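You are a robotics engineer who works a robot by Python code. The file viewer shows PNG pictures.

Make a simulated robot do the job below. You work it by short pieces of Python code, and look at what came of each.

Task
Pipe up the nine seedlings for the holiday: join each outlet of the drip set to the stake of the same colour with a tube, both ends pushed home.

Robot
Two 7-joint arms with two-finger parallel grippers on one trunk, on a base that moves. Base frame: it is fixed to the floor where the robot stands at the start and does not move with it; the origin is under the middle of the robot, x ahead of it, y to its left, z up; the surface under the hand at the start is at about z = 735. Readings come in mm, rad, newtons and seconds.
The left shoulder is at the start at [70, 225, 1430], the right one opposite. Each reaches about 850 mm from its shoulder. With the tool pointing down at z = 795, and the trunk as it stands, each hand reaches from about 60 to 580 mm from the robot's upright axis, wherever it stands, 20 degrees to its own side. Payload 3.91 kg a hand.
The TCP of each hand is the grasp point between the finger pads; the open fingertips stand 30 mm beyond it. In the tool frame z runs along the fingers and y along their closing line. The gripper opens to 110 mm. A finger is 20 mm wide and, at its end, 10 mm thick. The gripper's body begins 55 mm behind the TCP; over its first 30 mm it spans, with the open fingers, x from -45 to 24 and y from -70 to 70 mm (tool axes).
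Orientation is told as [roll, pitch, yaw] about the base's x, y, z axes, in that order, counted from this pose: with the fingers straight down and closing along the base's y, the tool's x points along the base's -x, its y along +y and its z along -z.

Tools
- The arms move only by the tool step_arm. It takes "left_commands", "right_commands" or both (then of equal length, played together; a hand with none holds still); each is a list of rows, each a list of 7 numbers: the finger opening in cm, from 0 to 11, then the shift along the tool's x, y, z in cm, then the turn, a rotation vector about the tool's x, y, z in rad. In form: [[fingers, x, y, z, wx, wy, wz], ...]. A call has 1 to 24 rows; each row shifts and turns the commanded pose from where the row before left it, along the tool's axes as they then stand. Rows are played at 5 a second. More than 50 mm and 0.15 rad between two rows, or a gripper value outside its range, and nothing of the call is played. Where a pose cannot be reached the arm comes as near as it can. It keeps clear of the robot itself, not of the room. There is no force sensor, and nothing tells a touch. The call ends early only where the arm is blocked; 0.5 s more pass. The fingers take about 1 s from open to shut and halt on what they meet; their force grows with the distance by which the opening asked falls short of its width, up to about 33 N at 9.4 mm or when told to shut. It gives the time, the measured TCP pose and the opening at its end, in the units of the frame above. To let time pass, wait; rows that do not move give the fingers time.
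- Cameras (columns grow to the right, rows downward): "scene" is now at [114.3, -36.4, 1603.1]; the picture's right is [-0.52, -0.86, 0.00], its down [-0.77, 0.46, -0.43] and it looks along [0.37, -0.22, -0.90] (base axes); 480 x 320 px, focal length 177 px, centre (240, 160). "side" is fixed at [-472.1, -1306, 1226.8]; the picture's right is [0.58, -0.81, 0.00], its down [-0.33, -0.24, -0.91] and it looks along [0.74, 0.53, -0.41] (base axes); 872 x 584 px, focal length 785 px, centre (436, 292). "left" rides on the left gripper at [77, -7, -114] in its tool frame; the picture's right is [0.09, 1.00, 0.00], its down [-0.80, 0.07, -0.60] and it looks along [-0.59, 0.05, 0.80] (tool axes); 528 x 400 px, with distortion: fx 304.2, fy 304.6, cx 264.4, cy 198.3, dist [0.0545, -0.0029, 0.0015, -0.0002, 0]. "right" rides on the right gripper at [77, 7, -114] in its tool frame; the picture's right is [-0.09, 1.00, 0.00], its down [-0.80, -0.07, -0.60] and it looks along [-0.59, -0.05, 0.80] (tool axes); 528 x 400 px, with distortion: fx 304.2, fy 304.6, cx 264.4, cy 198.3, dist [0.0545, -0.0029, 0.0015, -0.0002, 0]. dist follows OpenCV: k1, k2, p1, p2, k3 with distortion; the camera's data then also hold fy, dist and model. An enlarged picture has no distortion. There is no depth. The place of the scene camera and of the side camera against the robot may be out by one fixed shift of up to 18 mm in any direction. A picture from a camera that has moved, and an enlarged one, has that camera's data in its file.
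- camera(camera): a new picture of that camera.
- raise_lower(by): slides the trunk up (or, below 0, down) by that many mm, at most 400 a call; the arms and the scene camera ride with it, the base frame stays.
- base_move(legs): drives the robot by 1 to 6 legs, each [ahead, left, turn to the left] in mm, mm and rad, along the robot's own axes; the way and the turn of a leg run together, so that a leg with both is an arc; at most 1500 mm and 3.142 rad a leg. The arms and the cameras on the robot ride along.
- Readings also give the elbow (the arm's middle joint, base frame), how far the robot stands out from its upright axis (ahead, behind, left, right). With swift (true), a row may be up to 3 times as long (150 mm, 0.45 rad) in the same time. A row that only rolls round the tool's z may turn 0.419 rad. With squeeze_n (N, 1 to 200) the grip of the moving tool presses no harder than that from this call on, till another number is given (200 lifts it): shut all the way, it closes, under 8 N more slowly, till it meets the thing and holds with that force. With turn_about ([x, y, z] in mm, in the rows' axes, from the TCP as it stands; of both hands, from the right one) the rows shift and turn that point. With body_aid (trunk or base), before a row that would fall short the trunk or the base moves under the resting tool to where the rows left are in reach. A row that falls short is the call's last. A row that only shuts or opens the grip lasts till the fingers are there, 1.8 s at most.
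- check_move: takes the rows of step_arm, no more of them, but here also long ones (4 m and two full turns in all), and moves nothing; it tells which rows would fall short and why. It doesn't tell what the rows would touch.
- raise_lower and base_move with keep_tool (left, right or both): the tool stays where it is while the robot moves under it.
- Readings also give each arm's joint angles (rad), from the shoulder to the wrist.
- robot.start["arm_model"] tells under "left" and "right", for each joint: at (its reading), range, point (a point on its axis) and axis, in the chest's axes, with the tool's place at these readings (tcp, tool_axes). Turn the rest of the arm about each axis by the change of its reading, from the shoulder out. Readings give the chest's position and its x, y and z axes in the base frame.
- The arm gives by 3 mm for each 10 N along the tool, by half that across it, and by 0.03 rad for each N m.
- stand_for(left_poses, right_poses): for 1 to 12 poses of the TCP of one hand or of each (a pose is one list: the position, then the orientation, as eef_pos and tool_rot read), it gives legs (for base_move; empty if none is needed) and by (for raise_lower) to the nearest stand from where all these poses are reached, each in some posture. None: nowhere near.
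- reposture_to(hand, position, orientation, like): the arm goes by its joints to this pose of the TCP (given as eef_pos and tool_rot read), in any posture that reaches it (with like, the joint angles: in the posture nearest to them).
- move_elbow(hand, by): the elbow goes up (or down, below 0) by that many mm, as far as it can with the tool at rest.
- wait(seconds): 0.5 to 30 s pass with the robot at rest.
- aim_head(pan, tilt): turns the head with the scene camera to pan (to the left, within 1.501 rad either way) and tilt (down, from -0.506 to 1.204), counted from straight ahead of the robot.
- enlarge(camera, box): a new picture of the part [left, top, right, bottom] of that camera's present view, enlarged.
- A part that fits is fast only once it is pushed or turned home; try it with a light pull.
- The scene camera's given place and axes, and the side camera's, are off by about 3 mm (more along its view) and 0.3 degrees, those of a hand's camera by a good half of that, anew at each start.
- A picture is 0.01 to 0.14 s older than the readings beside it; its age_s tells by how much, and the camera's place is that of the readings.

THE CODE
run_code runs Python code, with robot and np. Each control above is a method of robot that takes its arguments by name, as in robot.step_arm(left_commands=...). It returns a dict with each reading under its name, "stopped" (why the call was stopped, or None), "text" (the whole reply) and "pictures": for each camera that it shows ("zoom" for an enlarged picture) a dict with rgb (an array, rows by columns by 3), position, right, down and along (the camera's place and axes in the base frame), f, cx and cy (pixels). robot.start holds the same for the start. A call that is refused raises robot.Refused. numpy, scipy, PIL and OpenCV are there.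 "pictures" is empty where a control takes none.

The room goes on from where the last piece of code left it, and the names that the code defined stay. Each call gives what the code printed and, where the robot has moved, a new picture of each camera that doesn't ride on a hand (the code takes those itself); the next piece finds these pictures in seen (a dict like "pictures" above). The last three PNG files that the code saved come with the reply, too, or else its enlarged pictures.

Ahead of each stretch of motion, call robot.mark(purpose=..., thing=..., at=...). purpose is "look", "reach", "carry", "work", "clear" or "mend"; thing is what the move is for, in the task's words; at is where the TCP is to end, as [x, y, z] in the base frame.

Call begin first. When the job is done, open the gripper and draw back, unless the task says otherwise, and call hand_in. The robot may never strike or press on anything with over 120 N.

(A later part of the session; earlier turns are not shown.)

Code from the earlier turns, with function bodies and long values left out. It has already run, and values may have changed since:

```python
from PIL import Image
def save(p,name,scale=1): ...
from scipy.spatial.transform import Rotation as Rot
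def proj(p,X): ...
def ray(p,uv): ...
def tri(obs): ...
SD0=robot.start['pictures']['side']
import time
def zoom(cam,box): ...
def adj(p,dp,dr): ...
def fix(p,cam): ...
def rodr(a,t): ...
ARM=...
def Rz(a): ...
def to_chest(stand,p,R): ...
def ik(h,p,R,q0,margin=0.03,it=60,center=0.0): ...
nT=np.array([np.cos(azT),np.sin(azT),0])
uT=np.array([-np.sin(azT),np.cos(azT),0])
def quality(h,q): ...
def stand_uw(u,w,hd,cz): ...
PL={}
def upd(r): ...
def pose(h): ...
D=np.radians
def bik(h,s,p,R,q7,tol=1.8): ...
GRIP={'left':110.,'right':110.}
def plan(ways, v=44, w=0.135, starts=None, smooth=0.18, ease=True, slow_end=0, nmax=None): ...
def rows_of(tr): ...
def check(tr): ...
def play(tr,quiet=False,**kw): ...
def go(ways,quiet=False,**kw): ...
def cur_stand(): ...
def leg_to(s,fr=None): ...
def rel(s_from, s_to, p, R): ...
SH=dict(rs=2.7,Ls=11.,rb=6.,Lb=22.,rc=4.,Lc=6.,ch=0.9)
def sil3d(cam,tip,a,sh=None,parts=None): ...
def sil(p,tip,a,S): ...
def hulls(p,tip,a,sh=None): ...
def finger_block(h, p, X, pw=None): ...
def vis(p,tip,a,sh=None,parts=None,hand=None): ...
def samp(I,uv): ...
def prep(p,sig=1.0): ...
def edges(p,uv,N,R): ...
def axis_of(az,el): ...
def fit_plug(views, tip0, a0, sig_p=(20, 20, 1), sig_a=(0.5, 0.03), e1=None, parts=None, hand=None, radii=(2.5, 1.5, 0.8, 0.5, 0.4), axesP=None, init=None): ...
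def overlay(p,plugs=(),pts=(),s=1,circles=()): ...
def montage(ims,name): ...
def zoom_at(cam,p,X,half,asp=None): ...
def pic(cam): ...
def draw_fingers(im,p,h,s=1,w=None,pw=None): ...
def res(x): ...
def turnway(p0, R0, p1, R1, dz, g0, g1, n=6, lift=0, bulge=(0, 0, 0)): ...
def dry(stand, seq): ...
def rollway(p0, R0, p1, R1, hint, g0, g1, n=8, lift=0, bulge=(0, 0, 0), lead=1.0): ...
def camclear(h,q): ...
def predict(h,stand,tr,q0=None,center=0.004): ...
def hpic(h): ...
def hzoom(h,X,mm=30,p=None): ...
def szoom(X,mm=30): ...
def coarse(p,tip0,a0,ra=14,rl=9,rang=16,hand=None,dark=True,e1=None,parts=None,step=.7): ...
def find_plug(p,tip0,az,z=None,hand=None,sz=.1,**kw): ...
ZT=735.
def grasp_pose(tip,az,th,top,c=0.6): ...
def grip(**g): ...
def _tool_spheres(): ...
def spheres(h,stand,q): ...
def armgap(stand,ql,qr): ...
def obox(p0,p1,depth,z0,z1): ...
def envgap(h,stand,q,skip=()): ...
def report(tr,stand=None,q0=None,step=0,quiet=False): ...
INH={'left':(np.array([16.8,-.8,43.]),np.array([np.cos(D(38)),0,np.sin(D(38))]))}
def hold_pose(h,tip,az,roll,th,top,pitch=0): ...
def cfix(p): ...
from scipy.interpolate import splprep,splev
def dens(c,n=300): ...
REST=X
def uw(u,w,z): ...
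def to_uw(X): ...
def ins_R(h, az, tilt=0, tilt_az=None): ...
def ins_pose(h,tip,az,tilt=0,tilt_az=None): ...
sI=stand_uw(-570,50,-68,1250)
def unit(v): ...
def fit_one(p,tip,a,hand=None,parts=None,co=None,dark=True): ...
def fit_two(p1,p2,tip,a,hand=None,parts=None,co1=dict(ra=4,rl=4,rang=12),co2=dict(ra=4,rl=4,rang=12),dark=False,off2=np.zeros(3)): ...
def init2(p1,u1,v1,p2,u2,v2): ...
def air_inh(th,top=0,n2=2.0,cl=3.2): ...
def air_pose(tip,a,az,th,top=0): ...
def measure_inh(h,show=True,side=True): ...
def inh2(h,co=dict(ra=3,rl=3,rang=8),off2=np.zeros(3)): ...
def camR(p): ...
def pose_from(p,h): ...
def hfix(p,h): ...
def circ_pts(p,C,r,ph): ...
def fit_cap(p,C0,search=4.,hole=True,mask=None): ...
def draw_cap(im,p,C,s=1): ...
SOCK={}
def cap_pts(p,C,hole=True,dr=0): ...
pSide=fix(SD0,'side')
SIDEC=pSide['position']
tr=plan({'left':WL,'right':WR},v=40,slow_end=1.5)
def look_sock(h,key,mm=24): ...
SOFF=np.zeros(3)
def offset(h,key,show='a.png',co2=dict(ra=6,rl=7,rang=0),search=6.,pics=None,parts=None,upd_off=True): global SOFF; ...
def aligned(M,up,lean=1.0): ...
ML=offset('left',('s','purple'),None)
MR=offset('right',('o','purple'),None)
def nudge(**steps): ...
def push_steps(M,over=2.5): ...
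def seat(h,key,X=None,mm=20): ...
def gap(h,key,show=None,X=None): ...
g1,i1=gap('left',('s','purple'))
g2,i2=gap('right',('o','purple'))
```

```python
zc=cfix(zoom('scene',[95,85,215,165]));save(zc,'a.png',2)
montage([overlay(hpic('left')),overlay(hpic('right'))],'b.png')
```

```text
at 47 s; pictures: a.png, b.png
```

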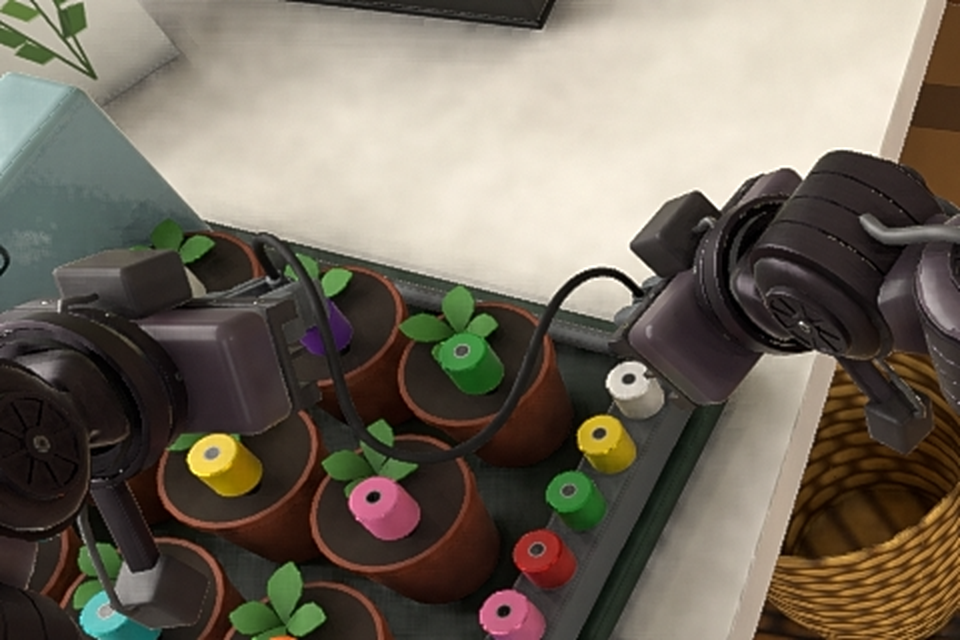

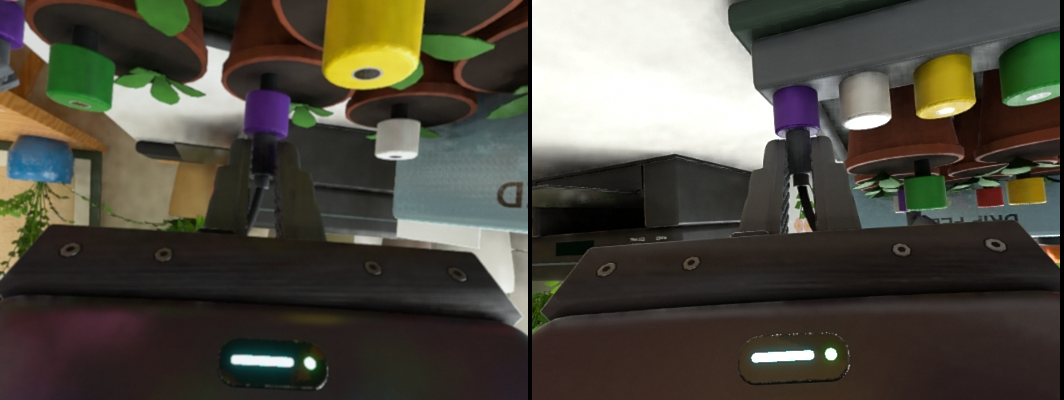

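```python
zs2=adj(fix(zoom('side',[540,240,872,540]),'side'),-SOFF,np.zeros(3));print(zs2['rgb'].shape)
cs_=[(635,215),(634,185),(622,158),(595,143),(550,138),(490,138),(420,142),(360,149),(322,163),(306,185),(313,212),(345,240),(395,272),(445,305),(480,345),(499,390),(505,430),(505,460)]
cc_=np.array([(276,276),(262,255),(262,240),(283,248),(308,285),(325,335),(340,390),(360,430),(395,453),(440,455),(485,437),(515,400),(537,345),(560,296),(590,274),(620,277),(642,296)])/2
from scipy.optimize import minimize
def rod(kap,R0_,p0_,ds):
    M=Rot.from_rotvec(kap.reshape(-1,3)).as_matrix();R=R0_;Rs=[]
    for m in M: R=R@m;Rs.append(R)
    Rs=np.array(Rs);X=p0_+np.r_[[np.zeros(3)],np.cumsum(Rs[:-1,:,0]*ds,0)];return X,Rs
def rod_solve(k0,R0_,p0_,L,Lg,gj,mp,end=None,init=None):
    n=len(k0);ds=L/(n-1);K=np.array([gj,1,1.])/ds*np.r_[2,np.ones(n-2),2][:,None];w=ds/Lg**3
    def fg(x):
        k=x.reshape(-1,3);X,Rs=rod(k,R0_,p0_,ds);dk=k-k0;E=.5*(K*dk*dk).sum();F=np.zeros((n,3));F[:,2]=w;F[[0,-1],2]*=.5;E+=(F[:,2]*X[:,2]).sum();T=np.zeros(3)
        if end is None: c=Rs[-1,:,0]*18;E+=mp/Lg**3*(X[-1,2]+c[2]);F[-1,2]+=mp/Lg**3;T=np.cross(c,[0,0,mp/Lg**3])
        else:
            e=X[-1]-end[0];E+=.5*2e-4*e@e;F[-1]+=2e-4*e;r=Rot.from_matrix(Rs[-1]@end[1].T).as_rotvec();E+=.5*.6*r@r;T=.6*r
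        Fs=np.cumsum(F[::-1],0)[::-1];Ms=np.cumsum(np.cross(X,F)[::-1],0)[::-1]-np.cross(X,Fs)+T
        Rp_=np.r_[[R0_],Rs[:-1]];m=np.einsum('nji,nj->ni',Rp_,Ms);g=m-.5*np.cross(k,m)+np.cross(k,np.cross(k,m))/6
        return E*100,((K*dk+g)*100).ravel()
    s=minimize(fg,(k0 if init is None else init).ravel(),jac=True,method='L-BFGS-B',options=dict(maxiter=1500,maxcor=30,ftol=1e-12,gtol=1e-5))
    k=s.x.reshape(-1,3);return k,rod(k,R0_,p0_,ds),s.fun
def rest_kappa(X,n=25):
    s=np.r_[0,np.cumsum(np.linalg.norm(np.diff(X,axis=0),axis=1))];t,u=splprep(X[:,:2].T,u=s,s=len(X)*.15)
    ss=np.r_[0,(np.arange(n-1)+.5)*s[-1]/(n-1),s[-1]];d=np.array(splev(ss,t,der=1));ang=np.unwrap(np.arctan2(d[1],d[0]));k=np.zeros((n,3));k[:,2]=np.diff(ang);return k
K8=rest_kappa(REST[::-1]);print(np.degrees(K8[:,2]),np.degrees(K8[:,2].sum()))
def tube_frame(h,pw=None,top=0):
    # x = where the tube leaves the plug, z = the table's normal at the pick
    P,R=pw or pose(h);a=INH[h][1];nh=unit(np.array([0,0,-1.])+a*a[2]);return P+R@(INH[h][0]-a*38.7),R@np.stack([-a,np.cross(nh,-a),nh],1)
S3=[];cd=dens(cc_,200);sd_=dens(cs_,200)
for i in range(0,200,12):
    c=[tri([(zs2,sd_[i]),(zc,cd[j])])+(j,) for j in range(max(0,i-40),min(200,i+40))];b=min(c,key=lambda x:x[1][0]+abs(x[2]-i)*.02);S3.append(b[0]);print(i,b[2],to_uw(b[0]),round(b[1][0],1))
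Image.fromarray(np.zeros((8,8,3),np.uint8)).save('a.png')
```

```text
(584, 872, 3)
[-1.05 -1.5  -0.63  0.28  1.2   2.1   2.92  3.97  8.71 15.7  21.61 25.02 32.25 27.68 21.37 14.05 10.72  7.53  3.59  0.31 -0.42 -0.95 -1.49 -2.04 -1.23] 189.69155966236673
0 3 [-1044.1    586.9    865.96] 0.0
12 12 [-1043.59   575.08   893.29] 0.5
24 14 [-1033.6    558.93   908.44] 0.1
36 23 [-1022.78   538.73   912.42] 0.0
48 35 [-1007.75   525.43   910.49] 0.0
60 48 [-990.84  514.38  906.16] 0.2
72 62 [-972.86  504.37  900.43] 0.1
84 76 [-956.03  492.5   894.69] 0.1
96 92 [-946.45  473.21  888.87] 0.1
108 112 [-957.23  452.34  878.72] 0.1
120 112 [-966.75  464.67  860.47] 0.1
132 150 [-1011.89   438.73   876.89] 0.1
144 159 [-1030.72   442.84   872.2 ] 0.1
156 169 [-1050.53   443.89   868.24] 0.0
168 166 [-1058.12   456.94   849.33] 0.1
180 186 [-1082.08   438.13   848.71] 0.1
192 193 [-1090.29   435.19   832.26] 0.0
at 47 s; pictures: a.png
```

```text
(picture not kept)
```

```python
hang_uv=dens([(553,33),(522,68),(506,115),(504,165),(508,210),(497,262),(470,312),(450,365),(438,410),(431,440)],60)
pwL0=tr['left'][0][:2];pwR0=tr['right'][0][:2];pwL1=pose('left');pwR1=pose('right');pS2=adj(pSide,-SOFF,np.zeros(3))
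def curve_err(p,X,uv):
    U=proj(p,dens(X,200));return np.min(np.linalg.norm(U[None]-uv[:,None],axis=2),1)*((X.mean(0)-p['position'])@p['along'])/p['f']
def carry_sim(k,k0,par,framesA,endsB,L=365):
    for (pa,Ra),e in zip(framesA,endsB): k,(X,Rs),E=rod_solve(k0,Ra,pa,L,*par,end=e,init=k)
    return k,X,E
def simulate(par,k0=K8,L=365,full=True):
    pa,Ra=tube_frame('left',pwL0);best=None
    init=k0*.2;init[:5,2]+=0;k,(X,Rs),E=rod_solve(k0,Ra,pa,L,*par,init=init)
    pb,Fb=tube_frame('right',pwR0);e1=curve_err(pS2,X,hang_uv);dB=X[-1]-pb;ang=np.degrees(np.arccos(np.clip(-Rs[-1,:,0]@Fb[:,0],-1,1)))
    if not full: return e1.mean(),dB,ang
    c=np.cross(Rs[-1,:,0],-Fb[:,0]);Rb=Rot.from_rotvec(c).as_matrix()@Rs[-1];relB=pwR0[1].T@Rb
    FA=[];EB=[]
    for i in list(range(0,19,3))+[-1]:
        pl=tr['left'][i][:2] if i>=0 else pwL1;pr_=tr['right'][i][:2] if i>=0 else pwR1
        FA.append(tube_frame('left',pl));EB.append((tube_frame('right',pr_)[0],pr_[1]@relB))
    k2,X2,E2=carry_sim(k,k0,par,FA,EB,L)
    return e1.mean(),dB,ang,curve_err(zs2,X2,sd_[::5]).mean(),curve_err(zc,X2,cd[::5]).mean(),to_uw(X2[12]),k2,FA[-1],EB[-1]
t0=time.time()
for Lg in(55,70,85):
    for mp in(60,130,220):
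        r=simulate((Lg,.8,mp),full=False);print(Lg,mp,round(r[0],1),r[1],round(r[2]))
print(time.time()-t0)
```

```text
55 60 28.7 [ 78.31 -25.56 -26.94] 17
55 130 30.5 [ 84.69 -27.74 -28.75] 18
55 220 32.0 [ 88.87 -29.37 -30.07] 18
70 60 21.4 [ 57.12 -17.63 -18.01] 12
70 130 24.3 [ 69.62 -21.19 -22.21] 16
70 220 26.4 [ 77.27 -23.81 -24.87] 17
85 60 12.8 [ 28.47 -10.76  -3.92] 6
85 130 17.4 [ 49.71 -14.38 -13.04] 11
85 220 20.6 [ 62.54 -17.69 -18.01] 15
0.3386814594268799
at 47 s; pictures: none, as the robot has not moved
```

```python
out=[];t0=time.time()
for Lg in(85,100,115,135):
  for gj in(.3,.8,1.5):
    for mp in(30,100,220,400):
        r=simulate((Lg,gj,mp),full=False);out.append((r[0]+np.linalg.norm(r[1])/2+r[2]/2,Lg,gj,mp,round(r[0],1),r[1],round(r[2])))
out.sort(key=lambda o:o[0])
for o in out[:10]:
    r=simulate(o[1:4]);print(*o[1:],'| arch',round(r[3],1),round(r[4],1),r[5])
print(time.time()-t0)
```

```text
100 1.5 100 7.4 [14.23 -1.87  5.49] 5 | arch 5.9 4.3 [-951.02  481.91  869.94]
135 1.5 400 5.4 [20.31 -0.54  4.41] 5 | arch 22.1 40.1 [-993.01  468.82  956.35]
85 1.5 30 9.5 [11.88 -3.03  5.14] 7 | arch 31.6 7.3 [-975.19  513.52  796.33]
100 0.8 100 6.3 [ 13.35 -11.55   6.07] 8 | arch 17.0 29.4 [-981.42  464.73  947.26]
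115 1.5 220 7.2 [20.97 -2.08  3.03] 5 | arch 15.0 19.8 [-969.8   469.63  928.36]
85 0.8 30 9.5 [10.92 -8.96  5.28] 8 | arch 7.0 6.6 [-946.49  483.8   856.94]
115 0.8 220 5.6 [ 20.5  -12.68   4.34] 9 | arch 25.7 49.8 [-1018.59   466.45   976.06]
135 0.8 400 9.3 [ 20.91 -15.05   7.96] 12 | arch 30.1 50.4 [-1036.86   468.27   983.92]
135 1.5 220 6.2 [-17.58   6.1   28.22] 14 | arch 22.0 41.8 [-994.85  467.81  958.12]
115 1.5 100 5.0 [-20.8    5.84  29.9 ] 17 | arch 14.9 20.3 [-970.57  468.96  929.92]
14.172377109527588
at 47 s; pictures: none, as the robot has not moved
```

```python
out=[]
for Lg in(90,96,102):
  for gj in(.9,1.2,1.6):
    for mp in(45,75):
        r=simulate((Lg,gj,mp));out.append((r[0]+np.linalg.norm(r[1])/4+r[3]+r[4],(Lg,gj,mp),r))
out.sort(key=lambda o:o[0])
for o in out[:4]: print(round(o[0],1),o[1],round(o[2][0],1),o[2][1],round(o[2][3],1),round(o[2][4],1),o[2][5])
PAR=out[0][1];r=out[0][2];kA,FA,EB=r[6:9]
def push_side(k,k0,FA,EB,axis,L=365):
    # gravity turned sideways for a moment stands in for a push
    res=[]
    for ang,Lg in((100,60),(70,60),(40,70),(0,PAR[0])):
        Q=rodr(axis,D(ang));k,(X,Rs),E=rod_solve(k0,Q@FA[1],Q@FA[0],L,Lg,PAR[1],PAR[2],end=(Q@EB[0],Q@EB[1]),init=k);res.append(to_uw(Q.T@X[12]))
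    return k,X,E,res
for sg in(1,-1):
    k,X,E,res=push_side(kA,K8,FA,EB,nT*sg);print(sg,E,res)
Image.fromarray(np.zeros((8,8,3),np.uint8)).save('a.png')
```

```text
18.5 (96, 1.2, 45) 4.7 [-6.53 -0.56 17.99] 3.4 5.7 [-950.88  476.81  884.1 ]
19.3 (90, 0.9, 45) 7.9 [ 8.62 -7.08  7.36] 2.5 5.6 [-948.67  477.06  880.21]
19.5 (102, 1.6, 75) 4.7 [-2.17  2.47 15.74] 6.7 4.1 [-951.5   482.84  868.23]
20.0 (96, 1.2, 75) 7.4 [11.6  -3.49  6.48] 3.4 5.7 [-950.91  476.98  883.79]
1 43.6159493781206 [array([-1185.  ,   523.48,   934.8 ]), array([-1200.76,   535.09,   888.25]), array([-1197.01,   539.67,   882.86]), array([-950.89,  476.8 ,  884.08])]
-1 43.61594771050682 [array([-942.25,  479.96,  903.71]), array([-933.67,  490.4 ,  848.2 ]), array([-946.05,  497.74,  820.26]), array([-950.87,  476.87,  884.02])]
at 47 s; pictures: a.png
```

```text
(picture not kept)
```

```python
PAR=(95,1.15,55)
def yawed(F,a): return (F[0],Rz(D(a))@F[1])
for nm in('R','L','both'):
  for sg in(1,-1):
    k=kA;row_=[]
    for a in range(0,271,30):
        aa=sg*a;k,(X,Rs),E=rod_solve(K8,*yawed(FA,aa if nm=='L' else aa/2 if nm=='both' else 0)[::-1],365,*PAR,end=yawed(EB,aa if nm=='R' else aa/2 if nm=='both' else 0),init=k)
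        U=np.array([to_uw(x) for x in X]);row_.append('%d:(%.0f,%.0f,z%.0f)'%(aa,U[12,0],U[12,1],U[12,2]))
    print(nm,' '.join(row_))
Image.fromarray(np.zeros((8,8,3),np.uint8)).save('a.png')
```

```text
R 0:(-951,477,z884) 30:(-954,470,z894) 60:(-958,465,z900) 90:(-964,460,z904) 120:(-971,456,z909) 150:(-979,452,z914) 180:(-987,450,z921) 210:(-998,448,z929) 240:(-1011,449,z940) 270:(-1029,453,z952)
R 0:(-951,477,z884) -30:(-953,485,z865) -60:(-1188,534,z885) -90:(-1186,527,z889) -120:(-1182,520,z894) -150:(-1179,513,z899) -180:(-1174,507,z906) -210:(-1168,501,z915) -240:(-1159,495,z926) -270:(-1146,489,z938)
L 0:(-951,477,z884) 30:(-951,483,z861) 60:(-1185,545,z900) 90:(-1180,546,z905) 120:(-1176,548,z907) 150:(-1172,549,z908) 180:(-1168,550,z910) 210:(-1165,550,z911) 240:(-1163,548,z914) 270:(-1161,544,z918)
L 0:(-951,477,z884) -30:(-954,478,z896) -60:(-957,481,z901) -90:(-960,484,z904) -120:(-963,488,z905) -150:(-965,491,z906) -180:(-967,493,z907) -210:(-970,493,z910) -240:(-973,492,z914) -270:(-979,489,z920)
both 0:(-951,477,z884) 30:(-951,475,z879) 60:(-954,478,z868) 90:(-963,485,z852) 120:(-983,499,z834) 150:(-1014,513,z821) 180:(-1047,523,z817) 210:(-1062,525,z820) 240:(-1067,525,z823) 270:(-1068,525,z825)
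both 0:(-951,477,z884) -30:(-952,480,z882) -60:(-956,485,z875) -90:(-965,491,z862) -120:(-980,498,z847) -150:(-1002,506,z834) -180:(-1024,514,z827) -210:(-1037,518,z826) -240:(-1045,519,z827) -270:(-1049,520,z828)
at 47 s; pictures: a.png
```

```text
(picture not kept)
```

```python
azS=D(-25.4);dS=axis_of(azS,0);sS=axis_of(azS-np.pi/2,0)
def table_inh(th):
    th=D(th);at=np.array([np.cos(th),0,np.sin(th)]);nh=np.array([np.sin(th),0,-np.cos(th)]);return np.array([-10,0,30.])+nh*5.8+at*(SH['Ls']+20*np.cos(th)+2.7),at
def hang_pose(h,tip,az,roll,pit,inh):
    # level hand pointing at az, tipped down by pit; roll 0: camera below (tube leaves upward), + turns the tube's exit to the hand's right
    z=axis_of(D(az),-D(pit));x=unit(np.array([0,0,-1.])+z*z[2]);R=np.stack([x,np.cross(z,x),z],1)@Rz(D(roll));return np.array(tip,float)-R@inh[0],R
def frameA(pw,inh):
    P,R=pw;a=inh[1];nh=unit(np.array([0,0,-1.])+a*a[2]);return P+R@(inh[0]-a*38.7),R@np.stack([-a,np.cross(nh,-a),nh],1)
def insp(inh,tip,az):
    a=inh[1];z=np.array([0,0,1.]);zp=unit(z-a*a[2]);d=axis_of(az,0);R=np.stack([-z,d,np.cross(-z,d)],1)@np.stack([a,zp,np.cross(a,zp)],1).T;return np.array(tip,float)-R@inh[0],R
KN=K8*[1,1,-1]
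def hang_sim(k0,pw,inh):
    pa,Ra=frameA(pw,inh);best=None
    for f in(.3,1.):
        k,(X,Rs),E=rod_solve(k0,Ra,pa,365,*PAR,init=k0*f)
        if best is None or E<best[3]: best=(k,X,Rs,E)
    return best
def final_sim(k0,hang,pwA,inhA,azB,inhB,tipA,azA,tipB,azB2,rollhint):
    k,X,Rs,E=hang;aB=Rs[-1,:,0];tB=X[-1]+aB*38.7
    d=axis_of(azB,0);d=unit(d-aB*(d@aB));at=inhB[1];zp=unit(np.array([0,0,1.])-at*at[2]);RB=np.stack([aB,d,np.cross(aB,d)],1)@np.stack([at,zp,np.cross(at,zp)],1).T;PB=tB-RB@inhB[0];relB=RB.T@Rs[-1]
    WA=rollway(*pwA,*insp(inhA,tipA,azA),rollhint,0,0,n=9);WB=rollway(PB,RB,*insp(inhB,tipB,azB2),0,0,0,n=9,lift=30)
    for a_,b_ in zip(WA,WB):
        pa,Ra=frameA(a_[:2],inhA);k,(X,Rs),E=rod_solve(k0,Ra,pa,365,*PAR,end=(frameA(b_[:2],inhB)[0],b_[1]@relB),init=k)
    return X
IR=table_inh(30);IL=air_inh(42);t0=time.time()
for nm,k0 in(('other plug',KN),):
  for roll in(-70,-110,-150):
    pw=hang_pose('right',uw(-1000,470,1170),-25,roll,0,IR);H=hang_sim(k0,pw,IR);print(nm,roll,'B',to_uw(H[1][-1]+H[2][-1,:,0]*38.7),to_uw(H[2][-1,:,0]))
    for azB in(-70,-100,-130):
        s=''
        for c in('white','green','yellow'):
            X=final_sim(k0,H,pw,IR,D(azB),IL,SOCK['o',c]-[0,0,10],D(-35),SOCK['s',c]-[0,0,10],D(-100),D(-roll));m=(SOCK['o',c]+SOCK['s',c])/2
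            s+=' %s: right %.0f..%.0f apex(%.0f,%.0f,z%.0f)'%(c,((X-m)@sS).min(),((X-m)@sS).max(),(X[12]-m)@sS,(X[12]-m)@dS,X[12,2])
        print('   ',azB,s)
print(time.time()-t0)
Image.fromarray(np.zeros((8,8,3),np.uint8)).save('a.png')
```

```text
other plug -70 B [-838.17  369.63  846.71] [ 0.3  -0.28 -0.91]
    -70  white: right -14..53 apex(37,18,z833) green: right -21..83 apex(80,-66,z872) yellow: right -40..84 apex(81,59,z859)
    -100  white: right -14..61 apex(48,20,z842) green: right -21..87 apex(84,-61,z879) yellow: right -40..81 apex(78,60,z866)
    -130  white: right -14..64 apex(54,20,z849) green: right -21..89 apex(88,-57,z885) yellow: right -39..79 apex(76,60,z871)
other plug -110 B [-841.35  416.13  806.68] [ 0.39 -0.07 -0.92]
    -70  white: right -24..25 apex(1,11,z821) green: right -62..22 apex(-39,81,z852) yellow: right -89..40 apex(-89,-44,z847)
    -100  white: right -14..50 apex(34,17,z831) green: right -58..22 apex(-33,69,z837) yellow: right -40..84 apex(82,59,z857)
    -130  white: right -14..60 apex(47,20,z840) green: right -21..86 apex(84,-62,z878) yellow: right -40..82 apex(79,60,z864)
other plug -150 B [-883.96  435.65  780.87] [ 0.39  0.04 -0.92]
    -70  white: right -52..14 apex(-38,2,z824) green: right -64..22 apex(-42,86,z858) yellow: right -98..40 apex(-98,-61,z870)
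    -100  white: right -14..40 apex(20,15,z825) green: right -61..22 apex(-37,77,z846) yellow: right -40..85 apex(83,59,z852)
    -130  white: right -14..55 apex(41,19,z835) green: right -54..22 apex(-27,59,z828) yellow: right -40..83 apex(80,60,z860)
31.255602598190308
at 47 s; pictures: a.png
```

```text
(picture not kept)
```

```python
def end_frames(c,phO,phS):
    # ph: where the U's inside faces at each plug, counted from the set's depth direction, + to the left
    def fr(ph,x): y=axis_of(azS+D(ph),0);return np.stack([x,y,np.cross(x,y)],1)
    return (SOCK['o',c]+[0,0,28],fr(phO,np.array([0,0,1.]))),(SOCK['s',c]+[0,0,28],fr(phS,np.array([0,0,-1.])))
def shape_str(c,X):
    m=(SOCK['o',c]+SOCK['s',c])/2;return '(%4.0f,%4.0f,z%.0f)'%((X[12]-m)@sS,(X[12]-m)@dS,X[12,2])
def sweep(c,phO,dS_list):
    d=SOCK['s',c]-SOCK['o',c];ph0=np.degrees(np.arctan2(d[1],d[0])-azS);k=K8
    for f in(0,.25,.5,.75,1):
        A,B=end_frames(c,ph0+(phO-ph0)*f,ph0+180-(phO-ph0)*f*0);k,(X,Rs),E=rod_solve(K8,A[1],A[0],365,*PAR,end=B,init=k)
    res={}
    for sg in(1,-1):
        kk=k
        for dd in range(0,181,30):
            A,B=end_frames(c,phO,ph0+180+sg*dd);kk,(X,Rs),E=rod_solve(K8,A[1],A[0],365,*PAR,end=B,init=kk);res[sg*dd]=shape_str(c,X)
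    return ' '.join('%d%s'%(dd,res[dd]) for dd in dS_list)
t0=time.time()
for c in('white','green','yellow','pink'):
    for phO in(-100,-45,0,80): print(c,phO,sweep(c,phO,(-150,-90,-60,-30,0,30,60,90,150)))
print(time.time()-t0)
Image.fromarray(np.zeros((8,8,3),np.uint8)).save('a.png')
```

```text
white -100 -150(  41, -19,z952) -90( -27, -20,z962) -60( -51, -17,z953) -30( -67, -15,z942) 0( -77, -15,z931) 30( -85, -15,z921) 60( -91, -15,z912) 90( -95, -17,z902) 150( -97, -18,z877)
white -45 -150(  74, -14,z926) -90(  38, -19,z962) -60(   7, -20,z970) -30( -23, -21,z968) 0( -47, -21,z959) 30( -64, -22,z948) 60( -76, -24,z936) 90( -84, -25,z923) 150( -91, -25,z892)
white 0 -150(  86, -10,z910) -90(  68, -13,z945) -60(  49, -15,z959) -30(  24, -17,z969) 0(  -5, -21,z971) 30( -32, -24,z966) 60( -54, -27,z954) 90( -69, -29,z940) 150( -84, -30,z905)
white 80 -150(  96,   1,z887) -90(  92,   1,z916) -60(  85,   0,z927) -30(  76,  -1,z939) 0(  64,  -4,z950) 30(  47,  -9,z960) 60(  22, -16,z968) 90( -11, -24,z967) 150( -60, -32,z935)
green -100 -150( -36, -65,z981) -90( -57, -24,z990) -60( -56, -23,z991) -30( -54, -25,z992) 0( -50, -30,z993) 30( -44, -37,z994) 60( -37, -45,z995) 90( -28, -53,z994) 150( -17, -65,z991)
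green -45 -150( -30, -67,z986) -90( -48, -36,z993) -60( -45, -37,z994) -30( -40, -40,z995) 0( -35, -44,z995) 30( -30, -48,z995) 60( -25, -52,z995) 90( -22, -56,z994) 150( -50, -50,z988)
green 0 -150( -43, -51,z991) -90( -45, -40,z994) -60( -37, -44,z995) -30( -30, -48,z995) 0( -24, -51,z995) 30( -18, -54,z994) 60( -15, -57,z993) 90( -15, -59,z992) 150( -56, -50,z983)
green 80 -150( -65, -30,z987) -90( -27, -56,z992) -60( -11, -62,z991) -30(   3, -66,z989) 0(  13, -67,z986) 30(  20, -67,z984) 60(  24, -67,z982) 90(  23, -68,z981) 150( -26, -67,z979)
yellow -100 -150(  27, -26,z974) -90( -48, -43,z966) -60( -65, -45,z956) -30( -75, -46,z949) 0( -81, -49,z943) 30( -86, -53,z938) 60( -90, -57,z934) 90( -93, -62,z928) 150( -98, -70,z911)
yellow -45 -150(  79,  -3,z953) -90(  22, -26,z985) -60( -12, -37,z985) -30( -35, -44,z979) 0( -50, -49,z972) 30( -60, -55,z964) 60( -68, -61,z957) 90( -74, -67,z948) 150( -84, -75,z921)
yellow 0 -150(  95,   9,z939) -90(  63,  -6,z975) -60(  39, -16,z986) -30(  11, -28,z990) 0( -13, -39,z987) 30( -32, -49,z980) 60( -46, -58,z971) 90( -57, -67,z960) 150( -73, -78,z927)
yellow 80 -150( 107,  27,z924) -90(  92,  20,z954) -60(  81,  17,z964) -30(  70,  11,z973) 0(  56,   3,z981) 30(  38, -10,z987) 60(  14, -28,z989) 90( -12, -48,z981) 150( -49, -73,z945)
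pink -100 -150( -45, -57,z983) -90( -62, -29,z986) -60( -58, -32,z988) -30( -52, -37,z990) 0( -44, -44,z992) 30( -33, -51,z992) 60( -20, -59,z992) 90(  -3, -67,z990) 150(  38, -74,z979)
pink -45 -150( -45, -53,z988) -90( -53, -38,z991) -60( -46, -42,z992) -30( -38, -47,z993) 0( -29, -52,z994) 30( -19, -57,z994) 60(  -8, -61,z993) 90(   3, -65,z991) 150(  18, -70,z987)
pink 0 -150( -67, -30,z986) -90( -52, -40,z991) -60( -41, -47,z993) -30( -30, -52,z994) 0( -20, -56,z994) 30( -10, -60,z993) 60(  -1, -63,z992) 90(   6, -65,z990) 150( -13, -69,z987)
pink 80 -150( -82, -23,z976) -90( -42, -52,z989) -60( -22, -60,z991) -30(  -4, -64,z990) 0(  10, -65,z988) 30(  20, -65,z986) 60(  28, -65,z984) 90(  31, -66,z982) 150(  -2, -74,z980)
28.86216926574707
at 47 s; pictures: a.png
```

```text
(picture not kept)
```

```python
PL['T9n']=(np.array([173.,-841.5,741.5]),D(-99.5),0);PL['T9f']=(np.array([208.4,-853.9,741.5]),D(-104.5),0)
def search1(h,n,th,q7s,us,hds,czs,ws=(50,),top=3,pen=0.0):
    out=[];P,R=grasp_pose(PL[n][0],PL[n][1],th,0)
    for u in us:
     for w in ws:
      for hd in hds:
        for cz in czs:
            s=stand_uw(u,w,hd,cz);b=max((bik(h,s,P,R,q7,tol=9) for q7 in q7s),key=lambda b:b[0])
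            if b[0]>0: b2=bik(h,s,P+[0,0,60],R,b[1][6]);v=min(b[0],b2[0]);out.append((round(v,2),u,w,hd,cz,b[1],round(envgap(h,s,b[1],('table',))[0])))
    for o in sorted(out,key=lambda o:-min(o[0],.45)+abs(o[3]+68)/400+abs(o[4]-1250)/1500+(o[1]+570)/3000)[:top]: print(h,n,*o)
t0=time.time()
search1('left','T9n',36,(-2.3,2.3),(-570,),(-68,),(1250,));search1('right','T9f',30,(-2.3,2.3),(-570,),(-68,),(1250,))
search1('left','T7f',36,(-1.5,),(-500,-350,-200),(-68,-45,-20,5),(1250,1330));search1('right','T7n',30,(1.8,),(-400,-250,-100,50),(-68,-45,-20,5),(1250,1330))
search1('left','T6f',36,(-1.5,),(-400,-250,-100),(-68,-45,-20,5),(1250,1330),(80,));search1('right','T6n',30,(1.8,),(-250,-100,50,200),(-45,-20,5),(1250,1330),(80,))
print(time.time()-t0)
```

```text
left T9n 0.27 -570 50 -68 1250 [-0.25  1.11 -0.72  2.06 -0.11 -0.51 -2.31] 66
left T7f 0.41 -500 50 -68 1250 [-0.57  1.71 -1.11  1.93 -0.34 -0.73  0.82] 255
left T7f 0.51 -500 50 -68 1330 [-0.64  1.41 -0.92  1.65 -0.38 -0.75  0.64] 255
left T7f 0.46 -500 50 -45 1330 [-0.69  1.   -0.17  1.66 -0.44 -1.11 -0.33] 254
right T7n 0.03 50 50 -68 1330 [ 0.31 -0.37 -0.37  0.72 -0.76 -1.12  2.12] 289
right T7n -4.43 50 50 -68 1250 [ 0.31 -0.37 -0.36  0.94 -1.23 -1.25  2.63] 289
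left T6f 0.54 -400 80 -68 1250 [-0.52  0.44  0.79  1.42 -0.13 -1.33 -1.43] 37
left T6f 0.62 -400 80 -68 1330 [-0.44  0.53  0.59  1.11 -0.1  -1.13 -1.29] 37
left T6f 0.46 -400 80 -45 1250 [-0.01  0.71  0.08  1.26 -0.5  -1.4  -0.95] 37
right T6n 0.31 200 80 5 1330 [ 0.41  0.12  1.21  0.9  -0.69 -1.47  1.59] 57
right T6n 0.18 200 80 -20 1250 [ 0.62 -0.11  0.69  0.85 -0.5  -1.55  1.62] 57
right T6n 0.1 -250 80 5 1330 [ 0.69 -0.25  0.41  0.4  -0.09 -0.86  1.91] 57
9.288159132003784
at 47 s; pictures: none, as the robot has not moved
```

```python
t0=time.time()
search1('left','T5n',36,(-2.3,),(0,150,300),(-68,-45,-20),(1250,1330),(80,));search1('right','T5f',30,(-2.3,),(50,200,350),(-45,-20,5),(1180,1250),(80,))
search1('left','T4a',36,(1.5,-1.5),(0,150,300),(-90,-68,-45),(1250,1330),(80,));search1('right','T4b',30,(-1.,),(50,200,350),(-45,-20,5),(1250,1330),(80,))
for n in('T3','T1'):
    u0=int(PL[n+'l'][0]@uT)
    search1('left',n+'l',36,(0.,),(u0-150,u0,u0+150),(-90,-68,-45,-20),(1250,1330,1390),(80,));search1('right',n+'r',30,(0.,),(u0-200,u0-50,u0+100,u0+250),(-45,-20,5),(1250,1330,1390),(80,))
print(time.time()-t0)
Image.fromarray(np.zeros((8,8,3),np.uint8)).save('a.png')
```

```text
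left T5n 0.65 0 80 -68 1250 [-0.19  1.63 -1.05  1.69  0.29 -0.03 -1.62] 92
left T5n 0.65 150 80 -68 1250 [-0.03  1.32 -0.74  1.7  -0.18 -0.29 -1.76] 92
left T5n 0.89 0 80 -68 1330 [-0.2   1.34 -0.96  1.41  0.22  0.03 -1.77] 92
right T5f 0.64 350 80 -20 1250 [ 0.62  0.23 -0.68  0.94 -0.09 -1.2  -1.73] 57
right T5f 0.39 50 80 5 1250 [ 0.63  0.16 -0.73  0.91  0.01 -1.45 -1.38] 57
right T5f 0.43 200 80 5 1250 [ 0.31  0.4  -0.47  1.28  0.24 -1.43 -1.78] 57
left T4a 0.46 0 80 -90 1250 [-0.38  1.57 -1.67  1.4   0.97  0.58 -2.22] 132
left T4a 0.65 150 80 -90 1250 [-0.2   1.71 -1.37  1.69  0.43  0.49 -2.34] 124
left T4a 0.52 0 80 -90 1330 [-0.44  1.31 -1.49  1.1   0.86  0.64 -2.22] 132
right T4b 0.14 350 80 -20 1330 [ 0.72 -0.   -0.51  0.39 -0.03 -1.47 -0.67] 105
right T4b 0.16 350 80 5 1330 [ 0.15  0.34 -0.02  1.1   0.13 -1.67 -0.82] 106
right T4b 0.03 350 80 -20 1250 [ 0.57  0.12 -0.51  0.92  0.12 -1.8  -0.83] 106
left T3l 0.09 355 80 -45 1390 [ 0.45 -0.27  0.13  0.49 -0.06 -1.49  0.58] 208
left T3l 0.01 205 80 -20 1390 [ 0.5  -0.31 -0.14  0.36 -0.06 -1.51  0.4 ] 211
left T3l -0.07 355 80 -68 1390 [ 0.13 -0.22  0.5   1.06 -0.11 -1.66  0.55] 210
right T3r 0.07 155 80 -20 1390 [ 0.37 -0.33 -0.24  0.56  0.03 -1.5   0.4 ] 233
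right T3r 0.03 5 80 5 1390 [ 0.38 -0.3   0.01  0.61 -0.12 -1.43  0.74] 227
right T3r -0.09 5 80 5 1330 [ 0.22 -0.34 -0.04  0.99 -0.05 -1.67  0.71] 228
left T1l 0.16 577 80 -68 1390 [ 0.4  -0.01  0.55  0.66 -0.21 -1.61  0.56] 23
left T1l -0.07 427 80 -45 1390 [ 0.43 -0.03  0.26  0.58 -0.21 -1.62  0.42] 24
left T1l -0.07 577 80 -90 1390 [ 0.17  0.01  1.07  0.99 -0.37 -1.72  0.55] 24
right T1r 0.04 227 80 5 1330 [ 0.66 -0.27  0.06  0.4   0.03 -1.54  0.49] 72
right T1r -0.13 377 80 5 1390 [ 0.36 -0.1   0.14  0.72 -0.01 -1.58  0.29] 67
right T1r -0.22 677 80 5 1390 [ 0.12  0.22  0.54  0.9  -0.17 -1.63 -0.09] 60
17.88180112838745
at 47 s; pictures: a.png
```

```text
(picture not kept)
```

```python
Ls0=robot.start['pictures']['left'];n_=np.cross(ray(Ls0,(403,47)),ray(Ls0,(410,1)))
for uv in((106,343),(92,365),(75,392),(45,428),(5,405),(0,440)):
    d=ray(pSide,uv);k=(Ls0['position']-SIDEC)@n_/(d@n_);X=SIDEC+k*d;print(uv,X,to_uw(X))
im=Image.fromarray(SD0['rgb'][300:584,0:300]).resize((900,852),Image.LANCZOS);im.save('a.png')
rng=np.random.default_rng(0)
def multi(h,s,P,R,n=8):
    pc,Rc=to_chest(s,P,R);best=(-9,None);rg=ARM[h]['rg']
    for i in range(n):
        x=rg[:,0]+(rg[:,1]-rg[:,0])*rng.uniform(.15,.85,7);q,ep,er=ik(h,pc,Rc,x,it=40,center=.03)
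        if ep<1 and er<.01:
            v=quality(h,q)
            if v>best[0]: best=(float(v),q)
    return best
t0=time.time()
for n in('T3l','T1l'):
    P,R=grasp_pose(PL[n][0],PL[n][1],36,0);out=[]
    for u in(-100,20,140):
        for hd in(-130,-110,-90,-68):
            for cz in(1250,1340):
                b=multi('left',stand_uw(u,70,hd,cz),P,R,6)
                if b[0]>0: out.append((round(b[0],2),u,hd,cz,b[1]))
    for o in sorted(out,key=lambda o:-o[0])[:6]: print(n,*o)
print(time.time()-t0)
```

```text
(106, 343) [524.25 459.57 252.61] [600.94 353.43 252.61]
(92, 365) [480.23 469.53 203.4 ] [596.57 308.51 203.4 ]
(75, 392) [427.25 481.94 143.09] [591.72 254.31 143.09]
(45, 428) [334.04 486.6   80.73] [566.88 164.36  80.73]
(5, 405) [220.08 399.81 240.07] [448.7   83.41 240.07]
(0, 440) [204.54 436.86 137.28] [478.99  57.02 137.28]
T3l 0.78 -100 -68 1340 [ 0.01  1.38 -1.42  1.3  -0.65  0.5   2.22]
T3l 0.73 -100 -68 1250 [ 0.1   1.69 -1.51  1.64 -0.63  0.5   2.28]
T3l 0.62 20 -68 1340 [ 0.17  1.32 -1.32  1.45 -0.85  0.33  2.36]
T3l 0.55 20 -68 1250 [ 0.41  1.6  -1.52  1.78 -0.86  0.34  2.46]
T3l 0.39 -100 -110 1340 [-0.5   0.05  2.12  0.8   0.03 -1.62 -0.74]
T3l 0.39 -100 -90 1340 [-0.7   1.25 -1.25  1.18  0.09  0.68  2.61]
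T1l 0.63 20 -68 1250 [ 0.36  1.52 -1.79  1.05 -0.83  0.79  1.9 ]
T1l 0.55 140 -90 1340 [-0.59  1.25 -1.17  0.96 -0.19  0.87  2.45]
T1l 0.4 140 -68 1340 [ 0.21  1.22 -1.33  0.9  -1.06  0.54  1.9 ]
T1l 0.35 20 -68 1340 [ 0.22  1.14 -1.83  0.6  -0.66  0.96  2.  ]
T1l 0.33 20 -90 1250 [2.11 1.9  2.03 0.86 0.36 1.01 2.68]
T1l 0.29 -100 -68 1250 [-0.08  1.3  -1.83  0.54 -0.26  1.19  2.14]
13.781587362289429
at 47 s; pictures: a.png
```

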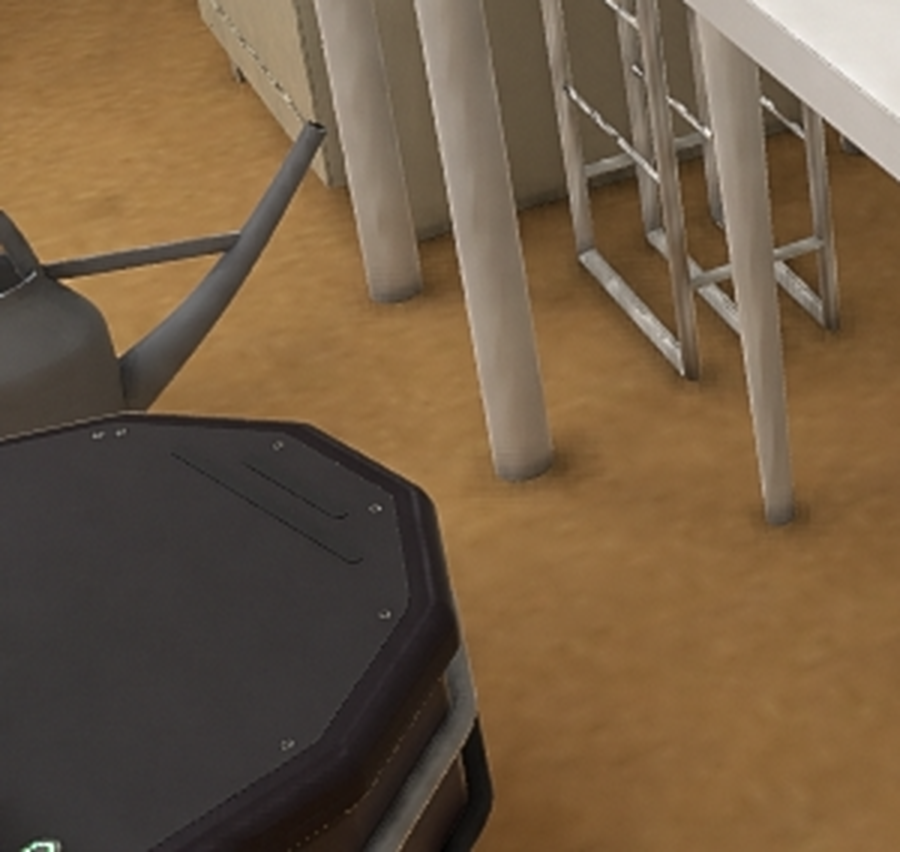

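```python
ILT=table_inh(36);out=[];t0=time.time()
for az in(-70,-85,-100,-115):
  for roll in(60,90,120,150,180):
    for pit in(0,20):
        pw=hang_pose('left',uw(-990,450,1160),az,roll,pit,ILT);b=max((bik('left',sI,*pw,q7) for q7 in(-2.3,-.8)),key=lambda b:b[0])
        if b[0]<.12: continue
        k,X,Rs,E=hang_sim(KN,pw,ILT);ins=-Rs[-1,:,1];ph=np.degrees(np.arctan2(ins[1],ins[0])-azS)
        print(az,roll,pit,'q %.2f'%b[0],b[1],'B',to_uw(X[-1]+Rs[-1,:,0]*38.7).round(),to_uw(Rs[-1,:,0]),'ph %.0f'%ph)
print(time.time()-t0)
Image.fromarray(np.zeros((8,8,3),np.uint8)).save('a.png')
```

```text
-70 60 0 q 0.33 [ 0.35  0.06 -0.96  2.1   1.14 -0.63 -1.48] B [-1002.   399.   868.] [-0.07  0.36 -0.93] ph -2
-70 60 20 q 0.14 [ 0.88  0.43 -0.91  2.14 -0.35 -1.58  0.26] B [-997.  399.  885.] [ 0.05  0.36 -0.93] ph 15
-70 90 0 q 0.40 [ 0.25  0.   -0.9   2.09  1.05 -0.56 -2.02] B [-992.  411.  834.] [ 0.02  0.37 -0.93] ph 9
-70 90 20 q 0.38 [ 1.07  0.51 -1.28  2.14  0.51 -1.58 -0.78] B [-980.  403.  850.] [ 0.09  0.36 -0.93] ph 19
-70 120 0 q 0.34 [ 0.33  0.1  -0.98  2.08  1.13 -0.6  -2.46] B [-972.  429.  803.] [ 0.08  0.37 -0.93] ph 18
-70 120 20 q 0.36 [ 1.07  0.53 -1.3   2.15  0.47 -1.57 -1.24] B [-956.  415.  819.] [ 0.11  0.36 -0.93] ph 21
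-70 150 0 q 0.16 [ 0.54  0.27 -1.18  2.06  1.31 -0.72 -2.84] B [-945.  453.  780.] [ 0.14  0.36 -0.92] ph 25
-70 150 20 q 0.34 [ 1.04  0.56 -1.27  2.17  0.37 -1.55 -1.69] B [-928.  438.  797.] [ 0.14  0.36 -0.92] ph 23
-70 180 0 q 0.35 [ 1.92  0.47 -2.22  2.17  0.04 -1.56 -1.05] B [-913.  478.  770.] [ 0.19  0.34 -0.92] ph 33
-70 180 20 q 0.32 [ 1.03  0.59 -1.28  2.19  0.44 -1.54 -2.26] B [-898.  466.  787.] [ 0.16  0.35 -0.92] ph 26
-85 60 0 q 0.28 [ 0.48  0.54 -0.96  2.23  0.65 -0.81 -0.77] B [-989.  397.  868.] [-0.17  0.33 -0.93] ph -17
-85 60 20 q 0.33 [ 0.73  0.4  -0.55  2.18 -1.02 -1.25  0.54] B [-984.  399.  885.] [-0.05  0.36 -0.93] ph -0
-85 90 0 q 0.29 [ 0.5   0.56 -1.01  2.22  0.69 -0.79 -1.28] B [-981.  412.  834.] [-0.08  0.37 -0.93] ph -6
-85 90 20 q 0.30 [ 0.64  0.4  -0.55  2.21 -0.79 -1.27 -0.22] B [-968.  407.  850.] [-0.01  0.37 -0.93] ph 4
-85 120 0 q 0.30 [ 0.59  0.63 -1.13  2.21  0.74 -0.79 -1.72] B [-967.  434.  803.] [-0.02  0.38 -0.93] ph 3
-85 120 20 q 0.29 [ 0.69  0.48 -0.62  2.22 -0.8  -1.24 -0.64] B [-948.  425.  819.] [ 0.02  0.38 -0.93] ph 6
-85 150 0 q 0.31 [ 0.74  0.71 -1.28  2.2   0.79 -0.81 -2.13] B [-947.  464.  780.] [ 0.04  0.38 -0.92] ph 10
-85 150 20 q 0.28 [ 0.68  0.53 -0.63  2.23 -0.76 -1.21 -1.17] B [-926.  454.  797.] [ 0.04  0.38 -0.92] ph 8
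-85 180 0 q 0.31 [ 0.96  0.8  -1.51  2.2   0.84 -0.84 -2.49] B [-923.  498.  770.] [ 0.1   0.38 -0.92] ph 18
-85 180 20 q 0.28 [ 0.7   0.58 -0.65  2.24 -0.78 -1.17 -1.63] B [-905.  489.  787.] [ 0.06  0.38 -0.92] ph 11
-100 60 0 q 0.27 [ 0.12  0.25 -0.27  2.25 -0.37 -0.61 -0.54] B [-975.  400.  868.] [-0.25  0.28 -0.93] ph -32
-100 60 20 q 0.33 [ 0.62  0.39 -0.32  2.17 -1.13 -0.89  0.36] B [-971.  403.  885.] [-0.14  0.34 -0.93] ph -15
-100 90 0 q 0.27 [ 0.12  0.32 -0.32  2.24 -0.3  -0.58 -1.06] B [-972.  415.  834.] [-0.17  0.33 -0.93] ph -21
-100 90 20 q 0.31 [ 0.7   0.6  -0.49  2.2  -0.97 -0.81 -0.07] B [-958.  414.  850.] [-0.1   0.36 -0.93] ph -11
-100 120 0 q 0.28 [ 0.16  0.46 -0.41  2.23 -0.19 -0.54 -1.51] B [-964.  441.  803.] [-0.12  0.36 -0.93] ph -12
-100 120 20 q 0.31 [ 0.54  0.41 -0.31  2.2  -1.05 -0.89 -0.77] B [-943.  437.  819.] [-0.08  0.37 -0.93] ph -9
-100 150 0 q 0.29 [ 0.71  0.96 -1.1   2.22  0.26 -0.52 -1.66] B [-952.  475.  780.] [-0.06  0.38 -0.92] ph -5
-100 150 20 q 0.30 [ 0.58  0.57 -0.41  2.21 -0.94 -0.81 -1.23] B [-930.  470.  797.] [-0.06  0.38 -0.92] ph -7
-100 180 0 q 0.31 [ 0.89  1.02 -1.29  2.21  0.32 -0.51 -2.1 ] B [-937.  513.  770.] [-0.    0.39 -0.92] ph 3
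-100 180 20 q 0.30 [ 0.67  0.72 -0.52  2.21 -0.85 -0.74 -1.68] B [-918.  510.  787.] [-0.04  0.39 -0.92] ph -4
-115 60 0 q 0.37 [ 0.28  0.58 -0.26  2.14 -0.58 -0.25 -0.14] B [-963.  405.  868.] [-0.31  0.2  -0.93] ph -47
-115 60 20 q 0.41 [ 0.76  0.73 -0.47  2.1  -0.97 -0.38  0.37] B [-959.  409.  885.] [-0.22  0.29 -0.93] ph -30
-115 90 0 q 0.38 [ 0.22  0.44 -0.17  2.13 -0.68 -0.27 -0.76] B [-963.  421.  834.] [-0.25  0.28 -0.93] ph -36
-115 90 20 q 0.39 [ 0.76  0.78 -0.51  2.12 -0.91 -0.37 -0.15] B [-950.  423.  850.] [-0.19  0.32 -0.93] ph -26
-115 120 0 q 0.39 [ 0.22  0.5  -0.21  2.13 -0.61 -0.24 -1.28] B [-962.  448.  803.] [-0.21  0.32 -0.93] ph -27
-115 120 20 q 0.39 [ 0.69  0.74 -0.44  2.12 -0.94 -0.38 -0.73] B [-942.  450.  819.] [-0.17  0.34 -0.93] ph -24
-115 150 0 q 0.40 [ 0.25  0.62 -0.3   2.11 -0.49 -0.18 -1.75] B [-960.  484.  780.] [-0.16  0.35 -0.92] ph -20
-115 150 20 q 0.41 [ 0.65  0.74 -0.41  2.11 -0.94 -0.37 -1.29] B [-937.  485.  797.] [-0.16  0.35 -0.92] ph -22
-115 180 0 q 0.42 [ 0.36  0.81 -0.49  2.1  -0.31 -0.13 -2.17] B [-955.  525.  770.] [-0.1   0.38 -0.92] ph -12
-115 180 20 q 0.42 [ 0.72  0.84 -0.52  2.1  -0.84 -0.31 -1.78] B [-936.  527.  787.] [-0.14  0.36 -0.92] ph -19
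6.94369649887085
at 47 s; pictures: a.png
```

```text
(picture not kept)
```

```python
HANG=dict(tip=uw(-1020,385,1160),az=-78,roll=90,pit=0)
pwH=hang_pose('left',HANG['tip'],HANG['az'],HANG['roll'],HANG['pit'],ILT);k,X,Rs,E=hang_sim(KN,pwH,ILT);aB=Rs[-1,:,0];tB=X[-1]+aB*38.7;print(to_uw(tB),to_uw(aB),bik('left',sI,*pwH,-1.5))
Pw,Rw,dw=air_pose(tB,aB,D(-66),40);WAIT=(Pw-axis_of(D(-66),0)*75,Rw);print(to_uw(WAIT[0]),bik('right',sI,*WAIT,0.),bik('right',sI,Pw,Rw,0.))
def with_release(make_ways,**kw):
    # back to neutral, open, then the planned way
    st={h:(pose(h)[0]-[0,0,2.],pose(h)[1],26.) for h in('left','right')}
    tr=plan(make_ways(st),starts=st,**kw)
    return {h:[pose(h)+(0.,),(st[h][0],st[h][1],0.)]+t for h,t in tr.items()}
def back(st,d,up=0): return (st[0]-st[1][:,2]*d+[0,0,up],st[1],st[2])
cs=cur_stand();Pg,Rg=grasp_pose(*PL['T9n'][:2],36,0)
def mk(st):
    a=back(st['left'],55,10);b=back(st['right'],55,0);Pw_,Rw_=rel(sI,cs,*WAIT)
    WL=rollway(a[0],a[1],Pg+[0,0,70],Rg,D(170),26,30,n=8,lift=55);p0=a[0]
    WL=[(np.r_[(p0+(Pg-p0)*(1-(1-(i+1)/8)**1.6))[:2],p[2]],R,g) for i,(p,R,g) in enumerate(WL)]
    return {'left':[a]+WL,'right':[b]+rollway(b[0],b[1],Pw_,Rw_,0,26,40,n=8)}
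tr=with_release(mk,w=.147);report(tr,step=4);print(check(tr))
Image.fromarray(np.zeros((8,8,3),np.uint8)).save('a.png')
```

```text
[-1016.1    345.92   833.73] [-0.04  0.37 -0.93] (0.3917548260138757, array([ 0.34,  0.01, -1.05,  2.05,  1.07, -0.61, -1.94]))
[-945.02  269.25  866.51] (0.48534476226089796, array([-0.42,  0.29, -0.66,  2.03,  0.57, -0.34,  0.28])) (0.6463104591256732, array([-0.18,  0.26, -0.64,  1.87,  0.49, -0.44,  0.39]))
left 26 rows; end q [-0.57  0.99 -0.19  2.26 -0.44 -0.62 -2.27] err 0.0 margin 0.18@21 cam 116@5 env 9 pots@2
[[  0.45  -0.11   0.19   1.16  -0.57  -0.79  -0.16   0.     0.     0.29 125.59]
 [  0.34  -0.08   0.22   1.44  -0.79  -0.91   0.01   0.     0.     0.32 117.2 ]
 [  0.14   0.12   0.12   1.8   -1.07  -0.89  -0.08   0.     0.     0.39 118.38]
 [ -0.04   0.39   0.05   2.07  -1.14  -0.78  -0.33   0.     0.     0.33 127.21]
 [ -0.26   0.63   0.03   2.25  -1.01  -0.69  -0.79   0.     0.     0.26 139.83]
 [ -0.49   0.81   0.02   2.33  -0.77  -0.65  -1.41   0.     0.     0.18 155.98]
 [ -0.59   0.95  -0.11   2.29  -0.51  -0.62  -2.08   0.     0.     0.22 171.35]]
right 26 rows; end q [-0.47  0.22 -0.59  2.03  0.49 -0.32  0.22] err 0.0 margin 0.41@1 cam 126@4 env 58 pots@2
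[[  0.26  -0.    -0.2    1.32  -0.38  -0.7    0.06   0.     0.     0.4  130.8 ]
 [  0.14   0.06  -0.18   1.57  -0.48  -0.79   0.18   0.     0.     0.46 125.6 ]
 [ -0.     0.11  -0.26   1.72  -0.29  -0.75   0.22   0.     0.     0.51 128.29]
 [ -0.13   0.16  -0.34   1.84  -0.08  -0.69   0.23   0.     0.     0.56 131.96]
 [ -0.24   0.19  -0.42   1.92   0.12  -0.61   0.21   0.     0.     0.59 136.85]
 [ -0.35   0.2   -0.5    1.99   0.3   -0.5    0.2    0.     0.     0.53 143.13]
 [ -0.45   0.21  -0.57   2.03   0.45  -0.36   0.21   0.     0.     0.49 150.44]]
  arm gap 95@2 end 171
every row is in reach
at 47 s; pictures: scene, side, a.png
```

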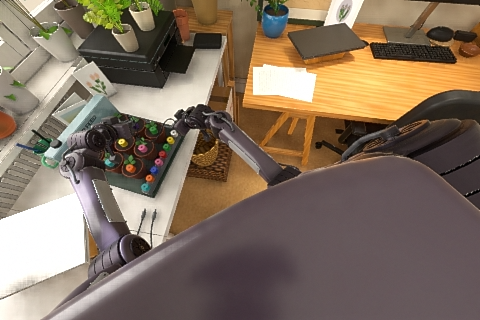

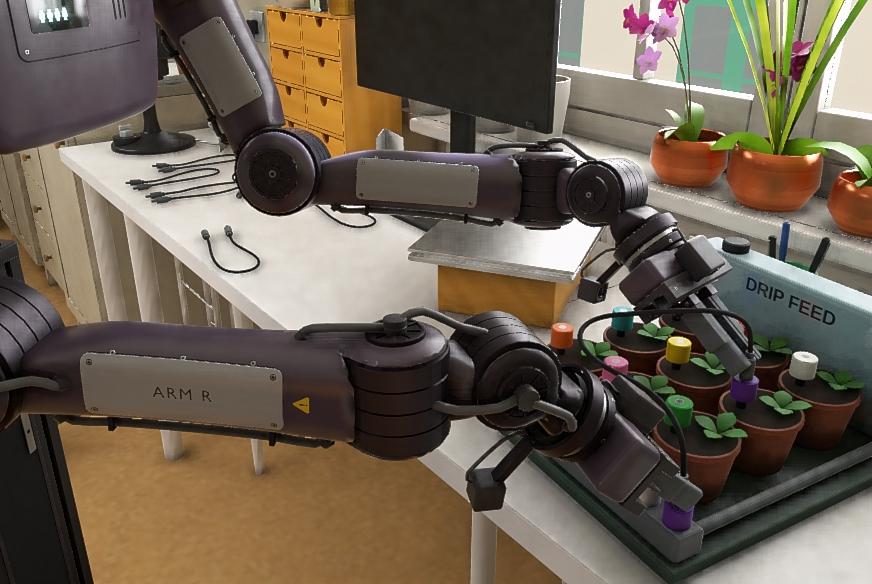

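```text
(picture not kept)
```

```python
robot.mark(purpose='reach',thing='second tube',at=[float(v) for v in Pg+[0,0,70]])
play(tr)
def look_plug(n,**kw):
    t0_,az=PL[n][:2];hp=hpic('left');z=hzoom('left',t0_-axis_of(az,0)*18,32,p=hp);t,a,q=find_plug(z,t0_,az,z=ZT+6.6,hand='left',**kw);az2=np.arctan2(a[1],a[0])
    print(n,t,'moved',t-t0_,'az %.1f'%np.degrees(az2),'el %.1f'%np.degrees(np.arcsin(a[2])),q);return t,az2,overlay(z,[(t,a)])
tP,azP,im=look_plug('T9n')
montage([im,overlay(zoom('side',[560,250,872,540]),s=.68)],'a.png')
```

```text
left 26 rows; err [-0.34  2.51  0.15] [-0.39 -0.03 -0.28] w 29.8 q [-0.65  0.6   0.04  2.25 -0.67 -0.68 -2.52]
right 26 rows; err [1.45 0.18 1.19] [-0.52 -0.59 -0.45] w 40.2 q [-0.61 -0.06 -0.39  2.04  0.24 -0.25  0.03]
T9n [ 168.76 -846.78  741.72] moved [-4.24 -5.28  0.22] az -104.5 el 3.6 (np.float64(0.6), 0.07, 0.97)
at 54 s; pictures: scene, side, a.png
```

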